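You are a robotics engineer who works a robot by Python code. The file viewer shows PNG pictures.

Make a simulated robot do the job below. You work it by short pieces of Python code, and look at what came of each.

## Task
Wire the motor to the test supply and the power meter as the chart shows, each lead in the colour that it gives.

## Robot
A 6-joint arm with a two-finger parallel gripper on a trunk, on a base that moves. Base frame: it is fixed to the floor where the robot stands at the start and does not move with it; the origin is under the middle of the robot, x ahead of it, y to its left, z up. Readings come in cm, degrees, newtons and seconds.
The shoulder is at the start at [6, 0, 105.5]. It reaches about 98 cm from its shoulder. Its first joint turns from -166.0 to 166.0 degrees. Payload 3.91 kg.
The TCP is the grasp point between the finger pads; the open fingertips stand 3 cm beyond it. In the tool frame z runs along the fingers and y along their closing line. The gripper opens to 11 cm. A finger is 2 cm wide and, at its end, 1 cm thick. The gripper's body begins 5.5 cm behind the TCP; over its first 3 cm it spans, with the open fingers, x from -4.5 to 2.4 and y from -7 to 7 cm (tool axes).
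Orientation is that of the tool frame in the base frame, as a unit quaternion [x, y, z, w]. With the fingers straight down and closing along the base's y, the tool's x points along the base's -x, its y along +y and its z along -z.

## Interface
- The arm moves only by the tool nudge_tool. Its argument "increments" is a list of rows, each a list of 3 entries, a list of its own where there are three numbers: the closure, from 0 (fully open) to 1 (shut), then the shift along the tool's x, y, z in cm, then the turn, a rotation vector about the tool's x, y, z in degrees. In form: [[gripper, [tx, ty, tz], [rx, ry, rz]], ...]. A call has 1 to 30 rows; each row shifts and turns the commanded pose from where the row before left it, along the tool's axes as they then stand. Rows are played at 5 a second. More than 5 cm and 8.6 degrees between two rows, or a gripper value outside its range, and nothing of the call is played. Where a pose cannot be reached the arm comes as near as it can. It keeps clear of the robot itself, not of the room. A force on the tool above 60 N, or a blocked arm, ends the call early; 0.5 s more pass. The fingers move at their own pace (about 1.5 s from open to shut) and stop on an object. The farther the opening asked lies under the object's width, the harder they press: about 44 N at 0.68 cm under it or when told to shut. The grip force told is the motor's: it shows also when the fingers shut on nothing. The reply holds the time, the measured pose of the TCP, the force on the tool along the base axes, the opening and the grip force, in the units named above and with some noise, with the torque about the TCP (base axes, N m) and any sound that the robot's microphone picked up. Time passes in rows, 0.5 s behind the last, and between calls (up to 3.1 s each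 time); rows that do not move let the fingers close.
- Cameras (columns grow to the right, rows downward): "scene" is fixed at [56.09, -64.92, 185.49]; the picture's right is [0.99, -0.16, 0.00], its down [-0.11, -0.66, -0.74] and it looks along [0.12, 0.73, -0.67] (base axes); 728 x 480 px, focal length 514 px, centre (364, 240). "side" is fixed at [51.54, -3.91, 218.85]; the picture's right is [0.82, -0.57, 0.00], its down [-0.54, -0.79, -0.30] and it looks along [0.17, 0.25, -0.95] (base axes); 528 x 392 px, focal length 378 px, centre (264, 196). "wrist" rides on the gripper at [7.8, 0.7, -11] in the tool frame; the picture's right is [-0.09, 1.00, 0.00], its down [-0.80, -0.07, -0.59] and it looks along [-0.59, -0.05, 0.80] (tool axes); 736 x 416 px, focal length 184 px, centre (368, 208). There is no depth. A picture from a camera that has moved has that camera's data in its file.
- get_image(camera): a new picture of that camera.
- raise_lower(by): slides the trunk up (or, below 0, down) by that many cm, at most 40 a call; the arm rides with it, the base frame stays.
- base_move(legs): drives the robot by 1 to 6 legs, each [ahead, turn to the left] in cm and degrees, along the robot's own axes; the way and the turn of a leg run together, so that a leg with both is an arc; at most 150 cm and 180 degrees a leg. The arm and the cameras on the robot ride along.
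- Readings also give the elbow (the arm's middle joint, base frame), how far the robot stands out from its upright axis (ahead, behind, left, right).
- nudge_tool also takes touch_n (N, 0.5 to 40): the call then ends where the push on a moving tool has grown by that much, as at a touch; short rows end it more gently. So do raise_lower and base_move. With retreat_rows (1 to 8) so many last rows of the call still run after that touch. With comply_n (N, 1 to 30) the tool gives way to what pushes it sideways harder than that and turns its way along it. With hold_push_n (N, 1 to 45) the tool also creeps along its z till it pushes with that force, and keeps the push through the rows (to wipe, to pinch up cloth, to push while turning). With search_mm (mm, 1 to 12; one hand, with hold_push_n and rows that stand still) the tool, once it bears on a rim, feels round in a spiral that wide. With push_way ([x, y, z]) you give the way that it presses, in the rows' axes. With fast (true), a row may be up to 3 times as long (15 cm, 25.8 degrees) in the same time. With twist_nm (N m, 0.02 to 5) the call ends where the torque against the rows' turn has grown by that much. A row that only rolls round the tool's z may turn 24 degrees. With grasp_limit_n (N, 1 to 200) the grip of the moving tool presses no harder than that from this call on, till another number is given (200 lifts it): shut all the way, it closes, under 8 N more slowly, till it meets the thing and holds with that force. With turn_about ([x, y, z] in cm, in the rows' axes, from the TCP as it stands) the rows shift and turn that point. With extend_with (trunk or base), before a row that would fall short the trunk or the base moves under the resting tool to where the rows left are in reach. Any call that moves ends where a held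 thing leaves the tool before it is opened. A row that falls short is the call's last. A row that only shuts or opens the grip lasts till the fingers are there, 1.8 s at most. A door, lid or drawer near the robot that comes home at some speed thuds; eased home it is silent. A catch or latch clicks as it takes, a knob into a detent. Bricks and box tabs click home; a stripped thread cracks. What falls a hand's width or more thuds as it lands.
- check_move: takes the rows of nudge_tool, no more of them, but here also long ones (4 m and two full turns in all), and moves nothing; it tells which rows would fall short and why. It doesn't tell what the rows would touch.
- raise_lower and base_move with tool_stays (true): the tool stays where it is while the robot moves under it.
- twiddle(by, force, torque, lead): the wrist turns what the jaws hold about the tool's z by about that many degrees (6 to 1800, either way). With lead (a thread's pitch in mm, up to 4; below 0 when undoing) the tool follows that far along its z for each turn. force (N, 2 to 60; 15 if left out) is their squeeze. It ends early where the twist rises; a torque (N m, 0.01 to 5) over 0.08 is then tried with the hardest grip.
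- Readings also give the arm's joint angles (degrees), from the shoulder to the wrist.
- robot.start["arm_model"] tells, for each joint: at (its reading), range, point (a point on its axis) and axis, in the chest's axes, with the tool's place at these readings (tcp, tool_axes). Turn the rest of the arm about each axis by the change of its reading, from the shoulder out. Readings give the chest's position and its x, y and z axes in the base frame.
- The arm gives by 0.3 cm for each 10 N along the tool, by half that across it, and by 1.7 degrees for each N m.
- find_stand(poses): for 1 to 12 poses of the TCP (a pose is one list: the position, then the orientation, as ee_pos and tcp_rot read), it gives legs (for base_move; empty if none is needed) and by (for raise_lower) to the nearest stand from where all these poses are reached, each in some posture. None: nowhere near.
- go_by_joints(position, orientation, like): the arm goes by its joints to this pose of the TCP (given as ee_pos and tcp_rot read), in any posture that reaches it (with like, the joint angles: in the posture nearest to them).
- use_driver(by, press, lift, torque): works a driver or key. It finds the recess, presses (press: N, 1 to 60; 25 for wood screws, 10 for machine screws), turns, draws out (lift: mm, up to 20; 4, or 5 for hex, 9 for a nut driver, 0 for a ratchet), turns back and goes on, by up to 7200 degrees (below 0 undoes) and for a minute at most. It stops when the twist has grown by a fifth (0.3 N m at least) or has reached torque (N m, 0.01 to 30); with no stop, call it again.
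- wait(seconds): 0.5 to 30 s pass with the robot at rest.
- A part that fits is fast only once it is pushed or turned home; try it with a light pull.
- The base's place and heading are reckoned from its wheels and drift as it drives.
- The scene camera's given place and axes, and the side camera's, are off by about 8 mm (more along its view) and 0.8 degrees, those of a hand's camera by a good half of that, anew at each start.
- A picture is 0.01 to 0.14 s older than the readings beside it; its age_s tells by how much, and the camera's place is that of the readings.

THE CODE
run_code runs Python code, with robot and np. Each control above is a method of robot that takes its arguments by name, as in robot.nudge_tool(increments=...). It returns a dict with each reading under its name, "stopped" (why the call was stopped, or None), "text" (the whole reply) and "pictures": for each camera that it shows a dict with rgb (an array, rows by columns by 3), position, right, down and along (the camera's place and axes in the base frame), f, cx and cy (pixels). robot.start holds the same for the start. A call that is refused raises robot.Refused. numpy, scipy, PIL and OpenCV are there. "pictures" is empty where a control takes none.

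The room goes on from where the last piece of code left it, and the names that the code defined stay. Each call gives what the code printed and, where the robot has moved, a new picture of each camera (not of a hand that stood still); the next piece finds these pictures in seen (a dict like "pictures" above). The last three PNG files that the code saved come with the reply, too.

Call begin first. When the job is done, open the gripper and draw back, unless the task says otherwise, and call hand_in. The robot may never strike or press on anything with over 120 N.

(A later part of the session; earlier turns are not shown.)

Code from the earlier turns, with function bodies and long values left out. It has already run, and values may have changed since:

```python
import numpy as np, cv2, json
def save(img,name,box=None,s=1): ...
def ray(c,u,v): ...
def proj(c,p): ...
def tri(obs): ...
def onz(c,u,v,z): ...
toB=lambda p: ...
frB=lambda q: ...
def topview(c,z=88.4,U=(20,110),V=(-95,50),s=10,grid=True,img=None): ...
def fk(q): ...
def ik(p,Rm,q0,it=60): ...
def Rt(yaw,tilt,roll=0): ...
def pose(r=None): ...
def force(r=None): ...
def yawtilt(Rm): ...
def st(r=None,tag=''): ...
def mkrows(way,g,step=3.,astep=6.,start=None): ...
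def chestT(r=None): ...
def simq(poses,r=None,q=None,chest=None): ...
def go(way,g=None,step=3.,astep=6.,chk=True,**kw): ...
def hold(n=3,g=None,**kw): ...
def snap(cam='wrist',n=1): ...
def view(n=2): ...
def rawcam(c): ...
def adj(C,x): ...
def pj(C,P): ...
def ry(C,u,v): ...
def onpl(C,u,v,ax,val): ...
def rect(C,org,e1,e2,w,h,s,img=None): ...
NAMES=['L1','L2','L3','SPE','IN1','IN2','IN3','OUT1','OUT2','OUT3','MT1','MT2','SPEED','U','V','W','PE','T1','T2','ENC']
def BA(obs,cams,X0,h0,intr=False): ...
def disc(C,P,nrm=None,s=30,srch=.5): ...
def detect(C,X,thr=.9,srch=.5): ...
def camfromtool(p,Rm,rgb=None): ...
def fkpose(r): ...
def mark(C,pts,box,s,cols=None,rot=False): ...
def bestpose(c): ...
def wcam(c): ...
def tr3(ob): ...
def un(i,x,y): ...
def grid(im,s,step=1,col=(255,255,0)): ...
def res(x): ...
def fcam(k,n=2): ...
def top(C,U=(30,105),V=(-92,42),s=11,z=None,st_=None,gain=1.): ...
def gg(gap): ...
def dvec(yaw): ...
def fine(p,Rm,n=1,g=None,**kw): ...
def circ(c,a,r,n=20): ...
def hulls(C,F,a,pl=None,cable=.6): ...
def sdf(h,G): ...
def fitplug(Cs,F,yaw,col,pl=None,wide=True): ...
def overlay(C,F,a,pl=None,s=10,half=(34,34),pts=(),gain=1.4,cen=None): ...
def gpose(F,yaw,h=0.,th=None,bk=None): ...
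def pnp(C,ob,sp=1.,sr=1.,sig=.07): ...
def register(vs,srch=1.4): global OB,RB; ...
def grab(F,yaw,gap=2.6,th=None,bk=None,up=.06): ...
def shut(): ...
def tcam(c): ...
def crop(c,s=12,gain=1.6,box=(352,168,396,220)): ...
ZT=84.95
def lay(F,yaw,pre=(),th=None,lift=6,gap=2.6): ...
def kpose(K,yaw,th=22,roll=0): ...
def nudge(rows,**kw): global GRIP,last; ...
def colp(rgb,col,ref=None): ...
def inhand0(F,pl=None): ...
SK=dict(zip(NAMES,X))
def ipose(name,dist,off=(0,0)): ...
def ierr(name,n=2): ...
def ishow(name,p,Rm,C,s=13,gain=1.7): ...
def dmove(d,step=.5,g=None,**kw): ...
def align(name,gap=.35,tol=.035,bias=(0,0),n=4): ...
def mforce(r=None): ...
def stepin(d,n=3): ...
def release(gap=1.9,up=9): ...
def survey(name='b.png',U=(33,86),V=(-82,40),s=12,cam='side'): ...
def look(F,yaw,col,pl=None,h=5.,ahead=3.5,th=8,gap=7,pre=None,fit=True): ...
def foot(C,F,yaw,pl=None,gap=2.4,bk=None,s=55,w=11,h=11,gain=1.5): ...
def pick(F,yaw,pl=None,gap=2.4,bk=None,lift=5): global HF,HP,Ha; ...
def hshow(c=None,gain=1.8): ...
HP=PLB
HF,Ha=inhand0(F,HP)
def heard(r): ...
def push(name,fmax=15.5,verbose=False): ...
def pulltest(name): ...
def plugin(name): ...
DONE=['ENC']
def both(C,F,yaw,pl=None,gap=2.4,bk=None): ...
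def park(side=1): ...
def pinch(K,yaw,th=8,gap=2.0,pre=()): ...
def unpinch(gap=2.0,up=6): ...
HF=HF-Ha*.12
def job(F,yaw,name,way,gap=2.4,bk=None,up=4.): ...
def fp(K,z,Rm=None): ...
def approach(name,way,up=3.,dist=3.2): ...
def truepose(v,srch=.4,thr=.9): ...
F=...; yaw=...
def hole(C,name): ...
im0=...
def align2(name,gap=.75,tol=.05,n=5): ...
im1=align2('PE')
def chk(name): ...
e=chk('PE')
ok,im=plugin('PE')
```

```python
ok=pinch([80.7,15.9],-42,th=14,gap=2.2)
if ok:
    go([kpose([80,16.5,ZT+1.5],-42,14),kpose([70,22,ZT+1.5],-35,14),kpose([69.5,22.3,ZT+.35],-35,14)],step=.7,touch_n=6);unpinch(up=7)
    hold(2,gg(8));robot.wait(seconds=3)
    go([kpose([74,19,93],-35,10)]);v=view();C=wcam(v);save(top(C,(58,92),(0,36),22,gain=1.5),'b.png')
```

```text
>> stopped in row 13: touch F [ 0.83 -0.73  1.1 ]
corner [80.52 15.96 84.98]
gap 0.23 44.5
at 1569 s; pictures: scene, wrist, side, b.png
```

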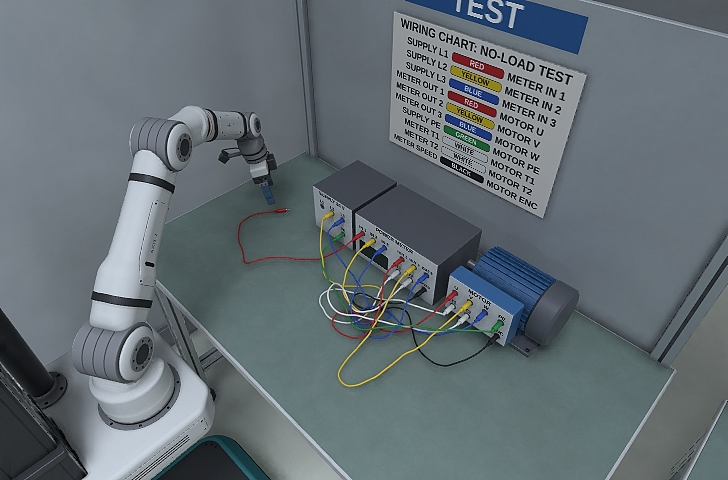

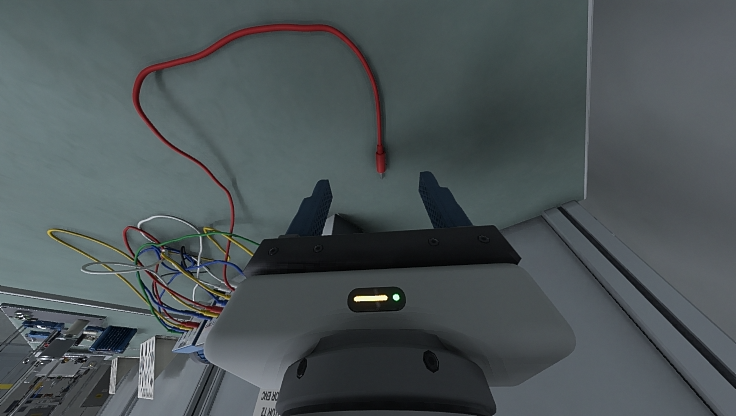

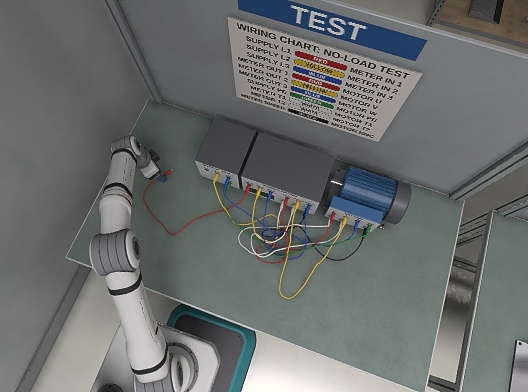

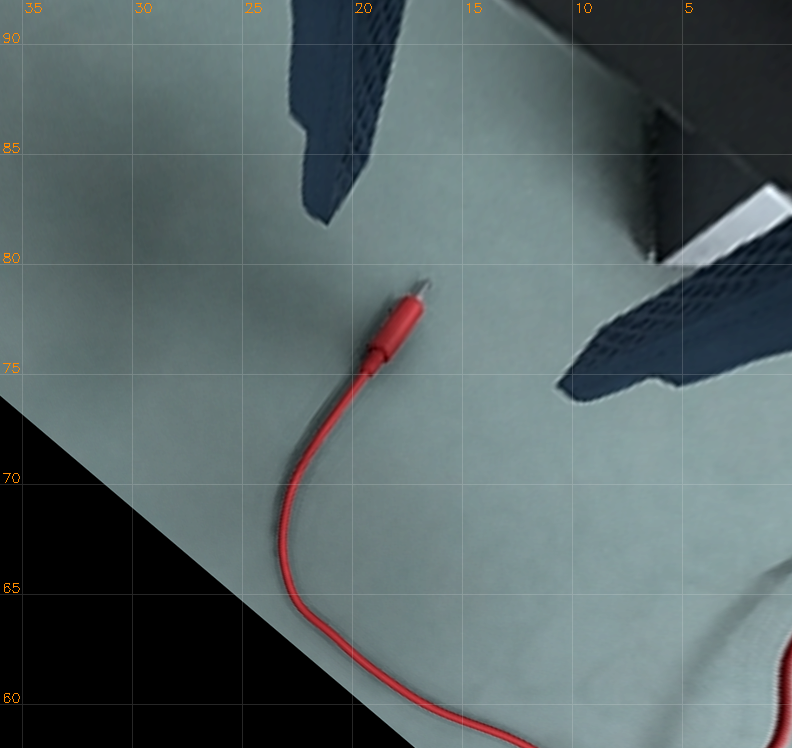

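```python
F,yaw,C=look([78,17.4],-35,'red',ahead=0,th=12,h=6,gap=6);save(both(C,F,yaw),'c.png',None,.6)
ok=pick(F,yaw)
if ok:
    im0=hshow()
    r=go([([70,15,98],Rt(-25,22)),([68,6,101],Rt(0,22)),([71,2.2,101],Rt(0,22)),ipose('L1',3.4,(0,2))],step=1,astep=4,touch_n=5);print(mforce(hold(3)))
    go([ipose('L1',2.5)],step=.7,touch_n=6);print(mforce(hold(3)))
    im1=align2('L1',tol=.06,n=3);save(np.hstack([im0,im1]),'a.png',None,.8)
```

```text
plug [78.04 17.28 85.5 ] -35.3 0.074
   >> stopped in row 13: touch F [-0.8   0.09  1.1 ]
corner z 84.98 along -2.34 side -0.04
 p [75.91 18.68 88.17] ytr [-35.16  21.67  -0.1 ] F [-1.1  -0.31  1.9 ] gap 1.0 43.8 q [-32  51   0  78 -28  46  87]  
[ 0.18  0.39 -0.24]
[-0.35  0.21  0.16]
  hole off [ 0.    0.08 -0.06] tip-hole [-1.14  0.1   0.17]
  hole off [ 0.   -0.01 -0.04] tip-hole [-0.76  0.12 -0.01]
  hole off [ 0.   -0.04 -0.01] tip-hole [-0.66 -0.1  -0.09]
at 1598 s; pictures: scene, wrist, side, c.png, a.png
```

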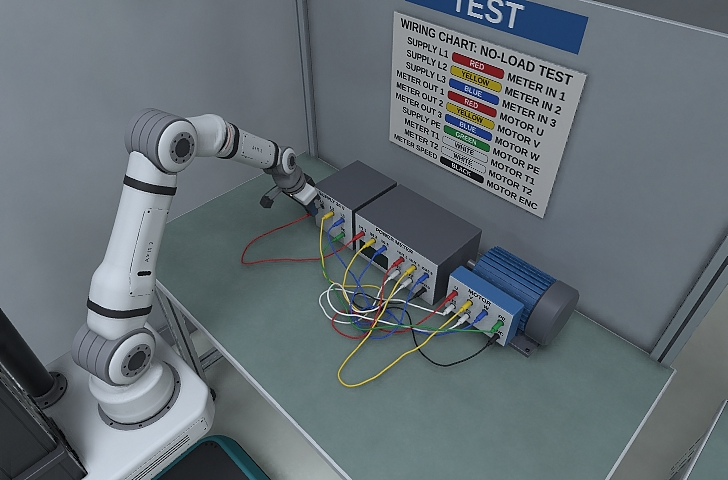

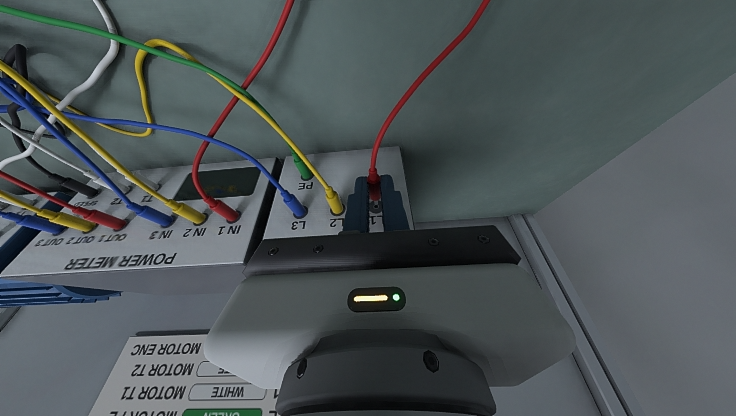

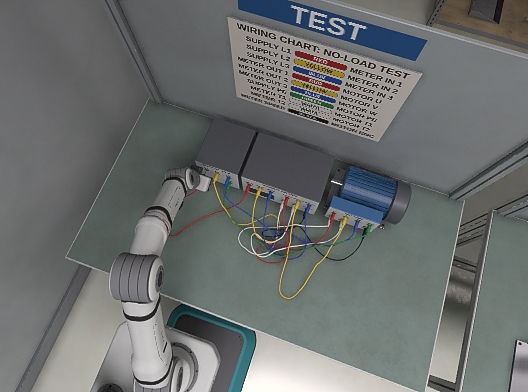

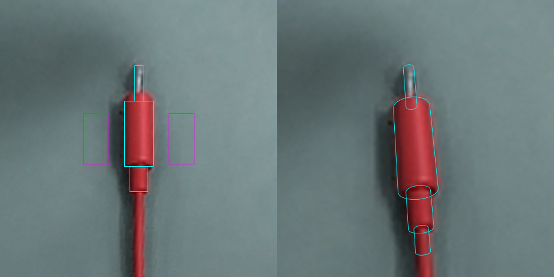

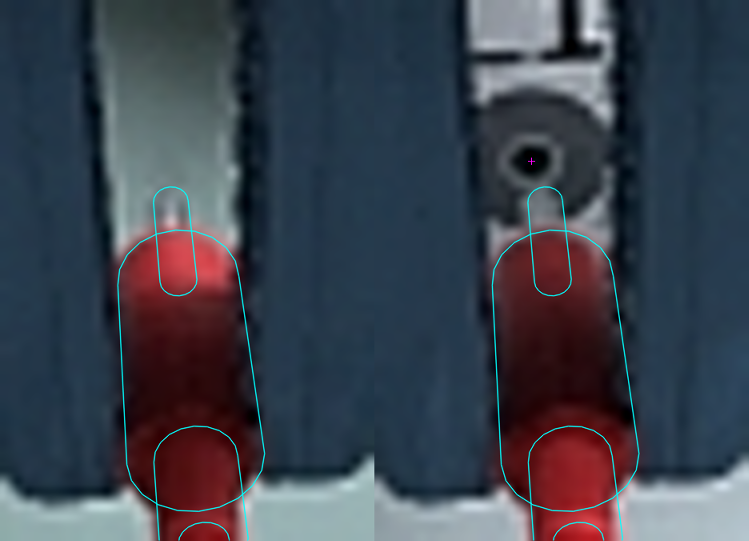

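```python
for i in range(3):
    e=chk('L1')
    if np.hypot(e[1],e[2])<.07:break
    dmove([0,-e[1]*.6,-e[2]*.6])
dmove([-.35-e[0],0,0])
ok,im=plugin('L1')
if ok:
    FV=[]
    for p in ([70,-4,108],[70,-22,108],[70,-32,108],[70,-51,108]):
        go([([p[0],p[1],p[2]],Rt(0,-2))],gg(11));FV.append(view(3))
    ims=[np.clip(rect(wcam(v),[78,c_,94.44],[0,-1,0],[1,0,0],28,12,25)[0]*1.5,0,255).astype(np.uint8) for v,c_ in zip(FV,(-4,-20,-32,-51))]
    save(np.vstack([np.hstack(ims[:2]),np.hstack(ims[2:])]),'b.png');print(len(DONE),sorted(set(NAMES)-set(DONE)))
```

```text
tip-hole [-0.76 -0.02  0.11]
tip-hole [-0.81 -0.02  0.02]
   >> stopped in row 9: touch F [-0.96 -0.29  0.8 ]
   >> heard: snap F [-7.55  1.21  1.5 ]
  U [76.35 76.36 76.45 76.49 76.88 76.91 76.86 76.88 76.9  76.94 77.08 77.27 77.39 77.43 77.44 77.44 77.46]
  Fu [ -1.  -2.  -3.  -4.  -2.  -3.  -5.  -7.  -8.  -9. -10.  -8.  -8. -10. -11. -13. -18.] lat max [1.42 3.68]
  no free socket seen
  tip-socket [ 1.27 -0.06 -0.04] face gap 0.13 axis yaw 0.0 pitch -0.7 F [-18.49   0.68   2.  ]
  snap True gap 0.13
  pull 3.4 N moved -0.06
DONE L1
20 []
at 1640 s; pictures: scene, wrist, side, b.png
```

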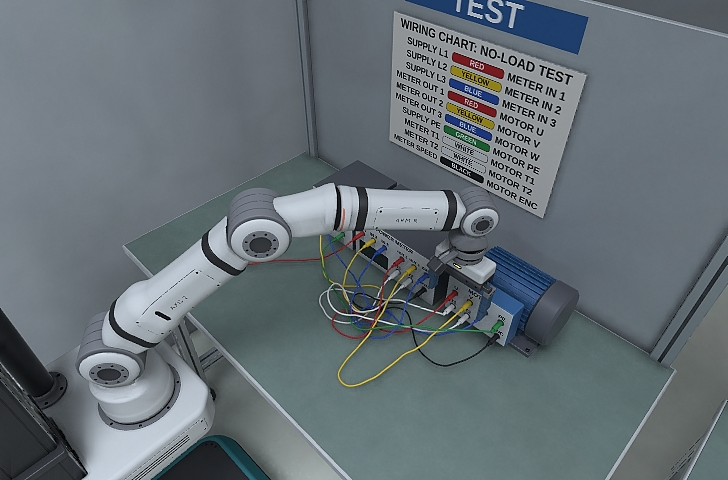

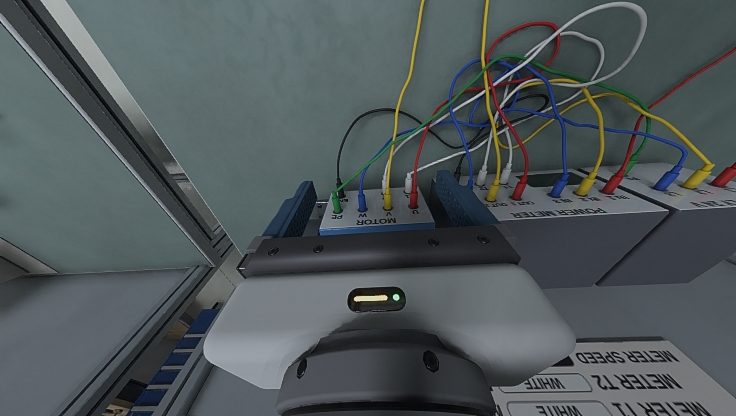

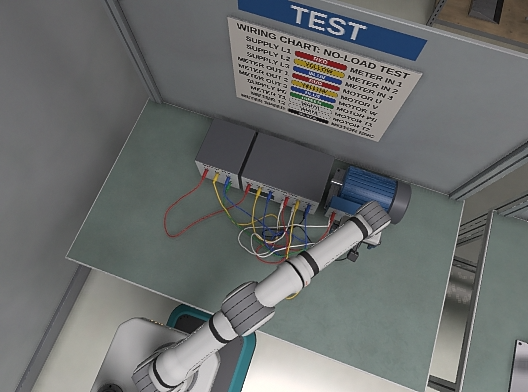

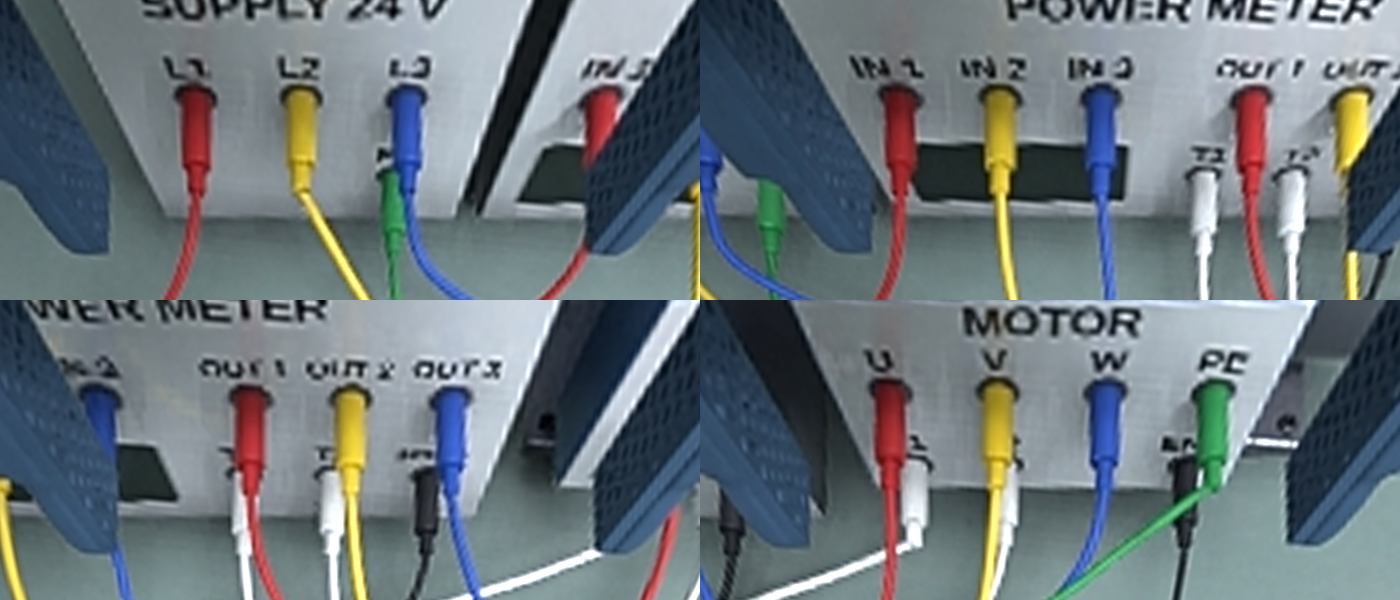

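```python
go([([68,-51,111],Rt(0,0)),([68,-54,111],Rt(-90,0))])
GV=[]
for vv in (-56,-38,-24,-10):
    go([([74,vv,109.5],Rt(-90,0))]);GV.append(view(3))
ims=[]
for v,c_ in zip(GV,(-53,-36,-22,-6)):
    C=wcam(v);row=[]
    for z in (94.6,89.5):
        im=np.clip(rect(C,[78,c_-1,z],[0,-1,0],[1,0,0],20,7,35)[0]*1.5,0,255).astype(np.uint8)
        for n_,x in SK.items():
            if abs(x[2]-z)<1:
                cx=int(350+(c_-1-x[1])*35)
                for u in (x[0],x[0]-3.6):
                    cy=int(122.5+(78-u)*35);cv2.line(im,(cx-32,cy),(cx-22,cy),(255,0,255),1);cv2.line(im,(cx+22,cy),(cx+32,cy),(255,0,255),1)
                cv2.putText(im,n_,(cx-20,14),0,.5,(255,0,255),1)
        row.append(im)
    ims.append(np.hstack(row))
save(np.vstack(ims),'b.png')
```

```text
at 1651 s; pictures: scene, wrist, side, b.png
```

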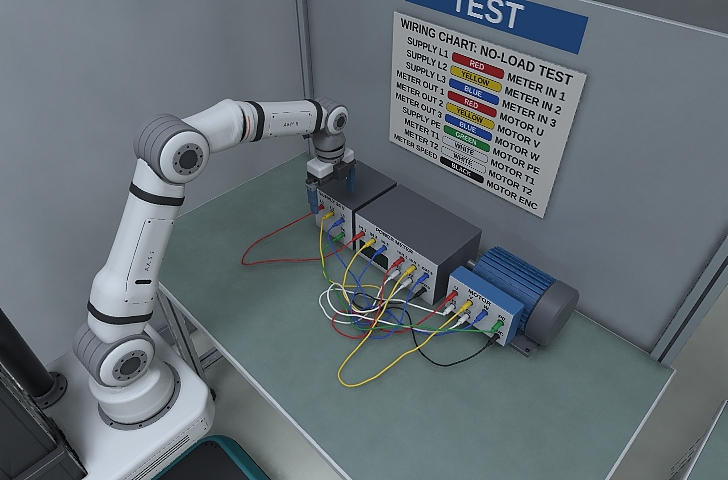

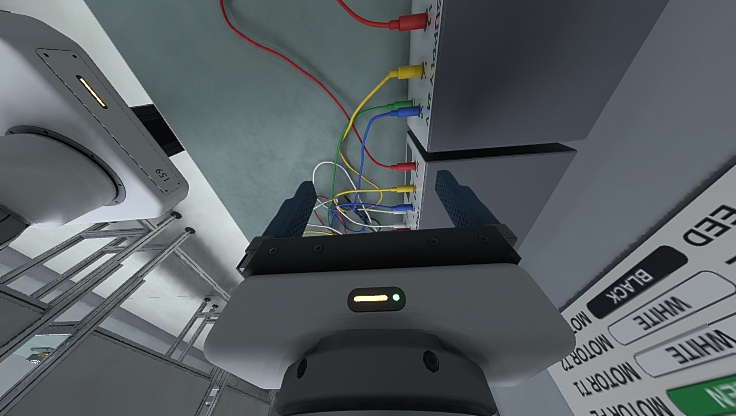

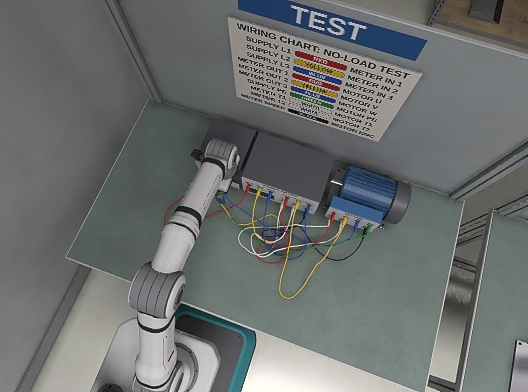

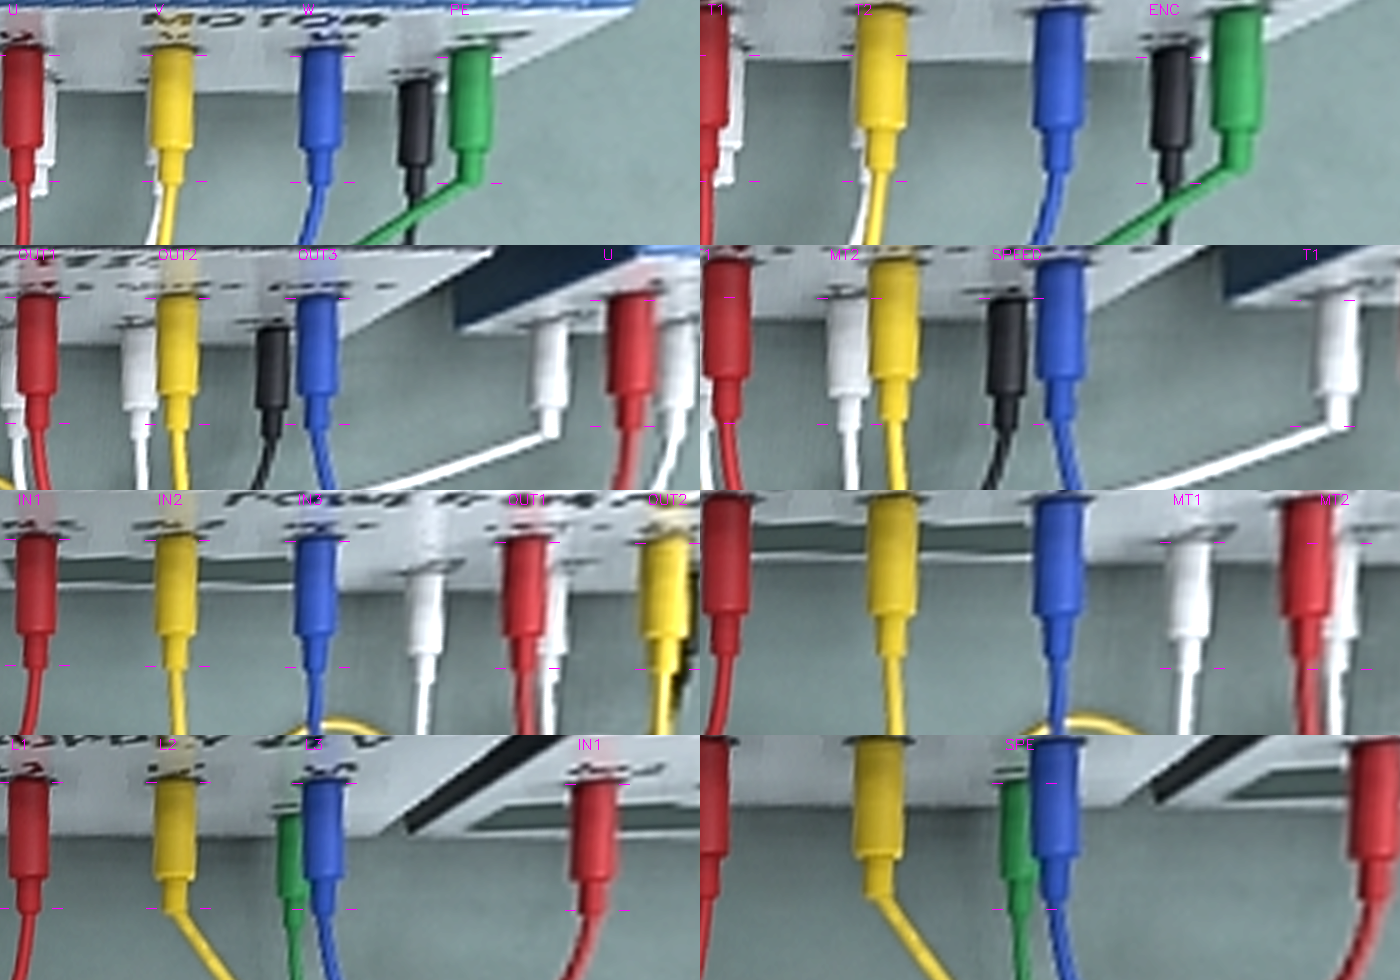

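```python
go([([60,-8,114],Rt(-60,0)),([46,10,116],Rt(0,5)),([40,22,116],Rt(30,5))],0.)
r=robot.wait(seconds=8);print(heard(r),r['finger_gap'])
save(snap('scene',4)['rgb'],'a.png',(220,150,600,410),3.6)
```

```text
[] 11.01
at 1664 s; pictures: scene, wrist, side, a.png
```

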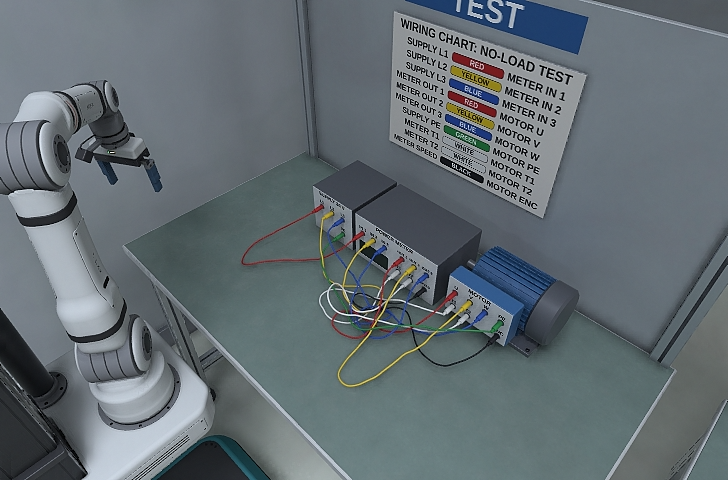

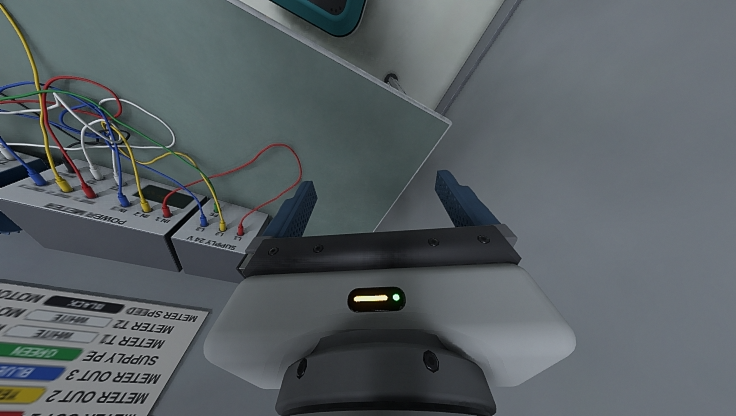

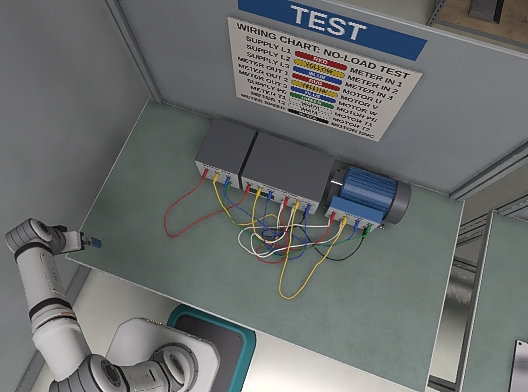

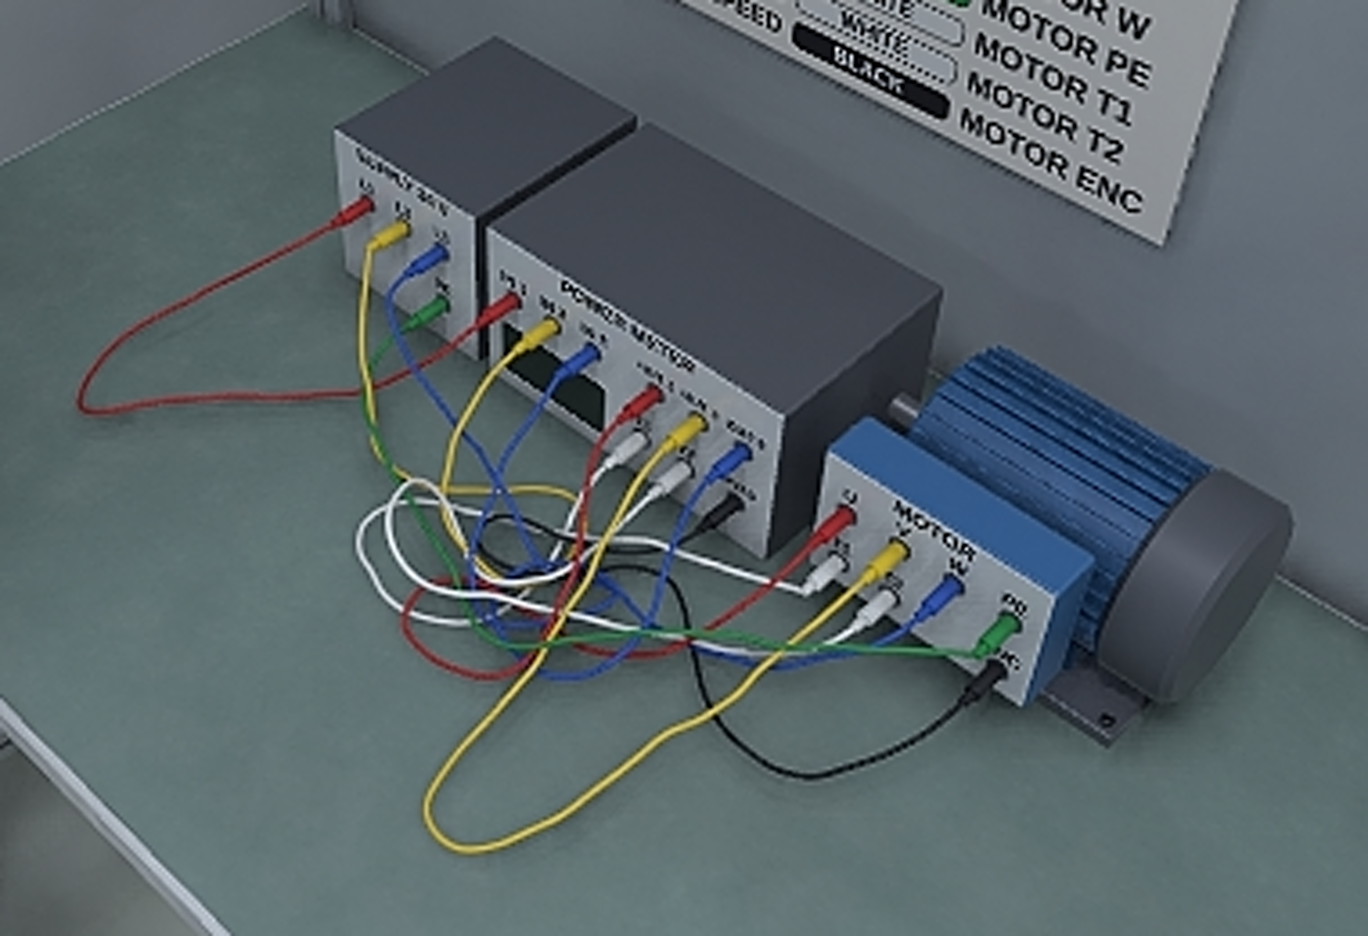

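Request:
hand_in()

```text
Handed in.
```

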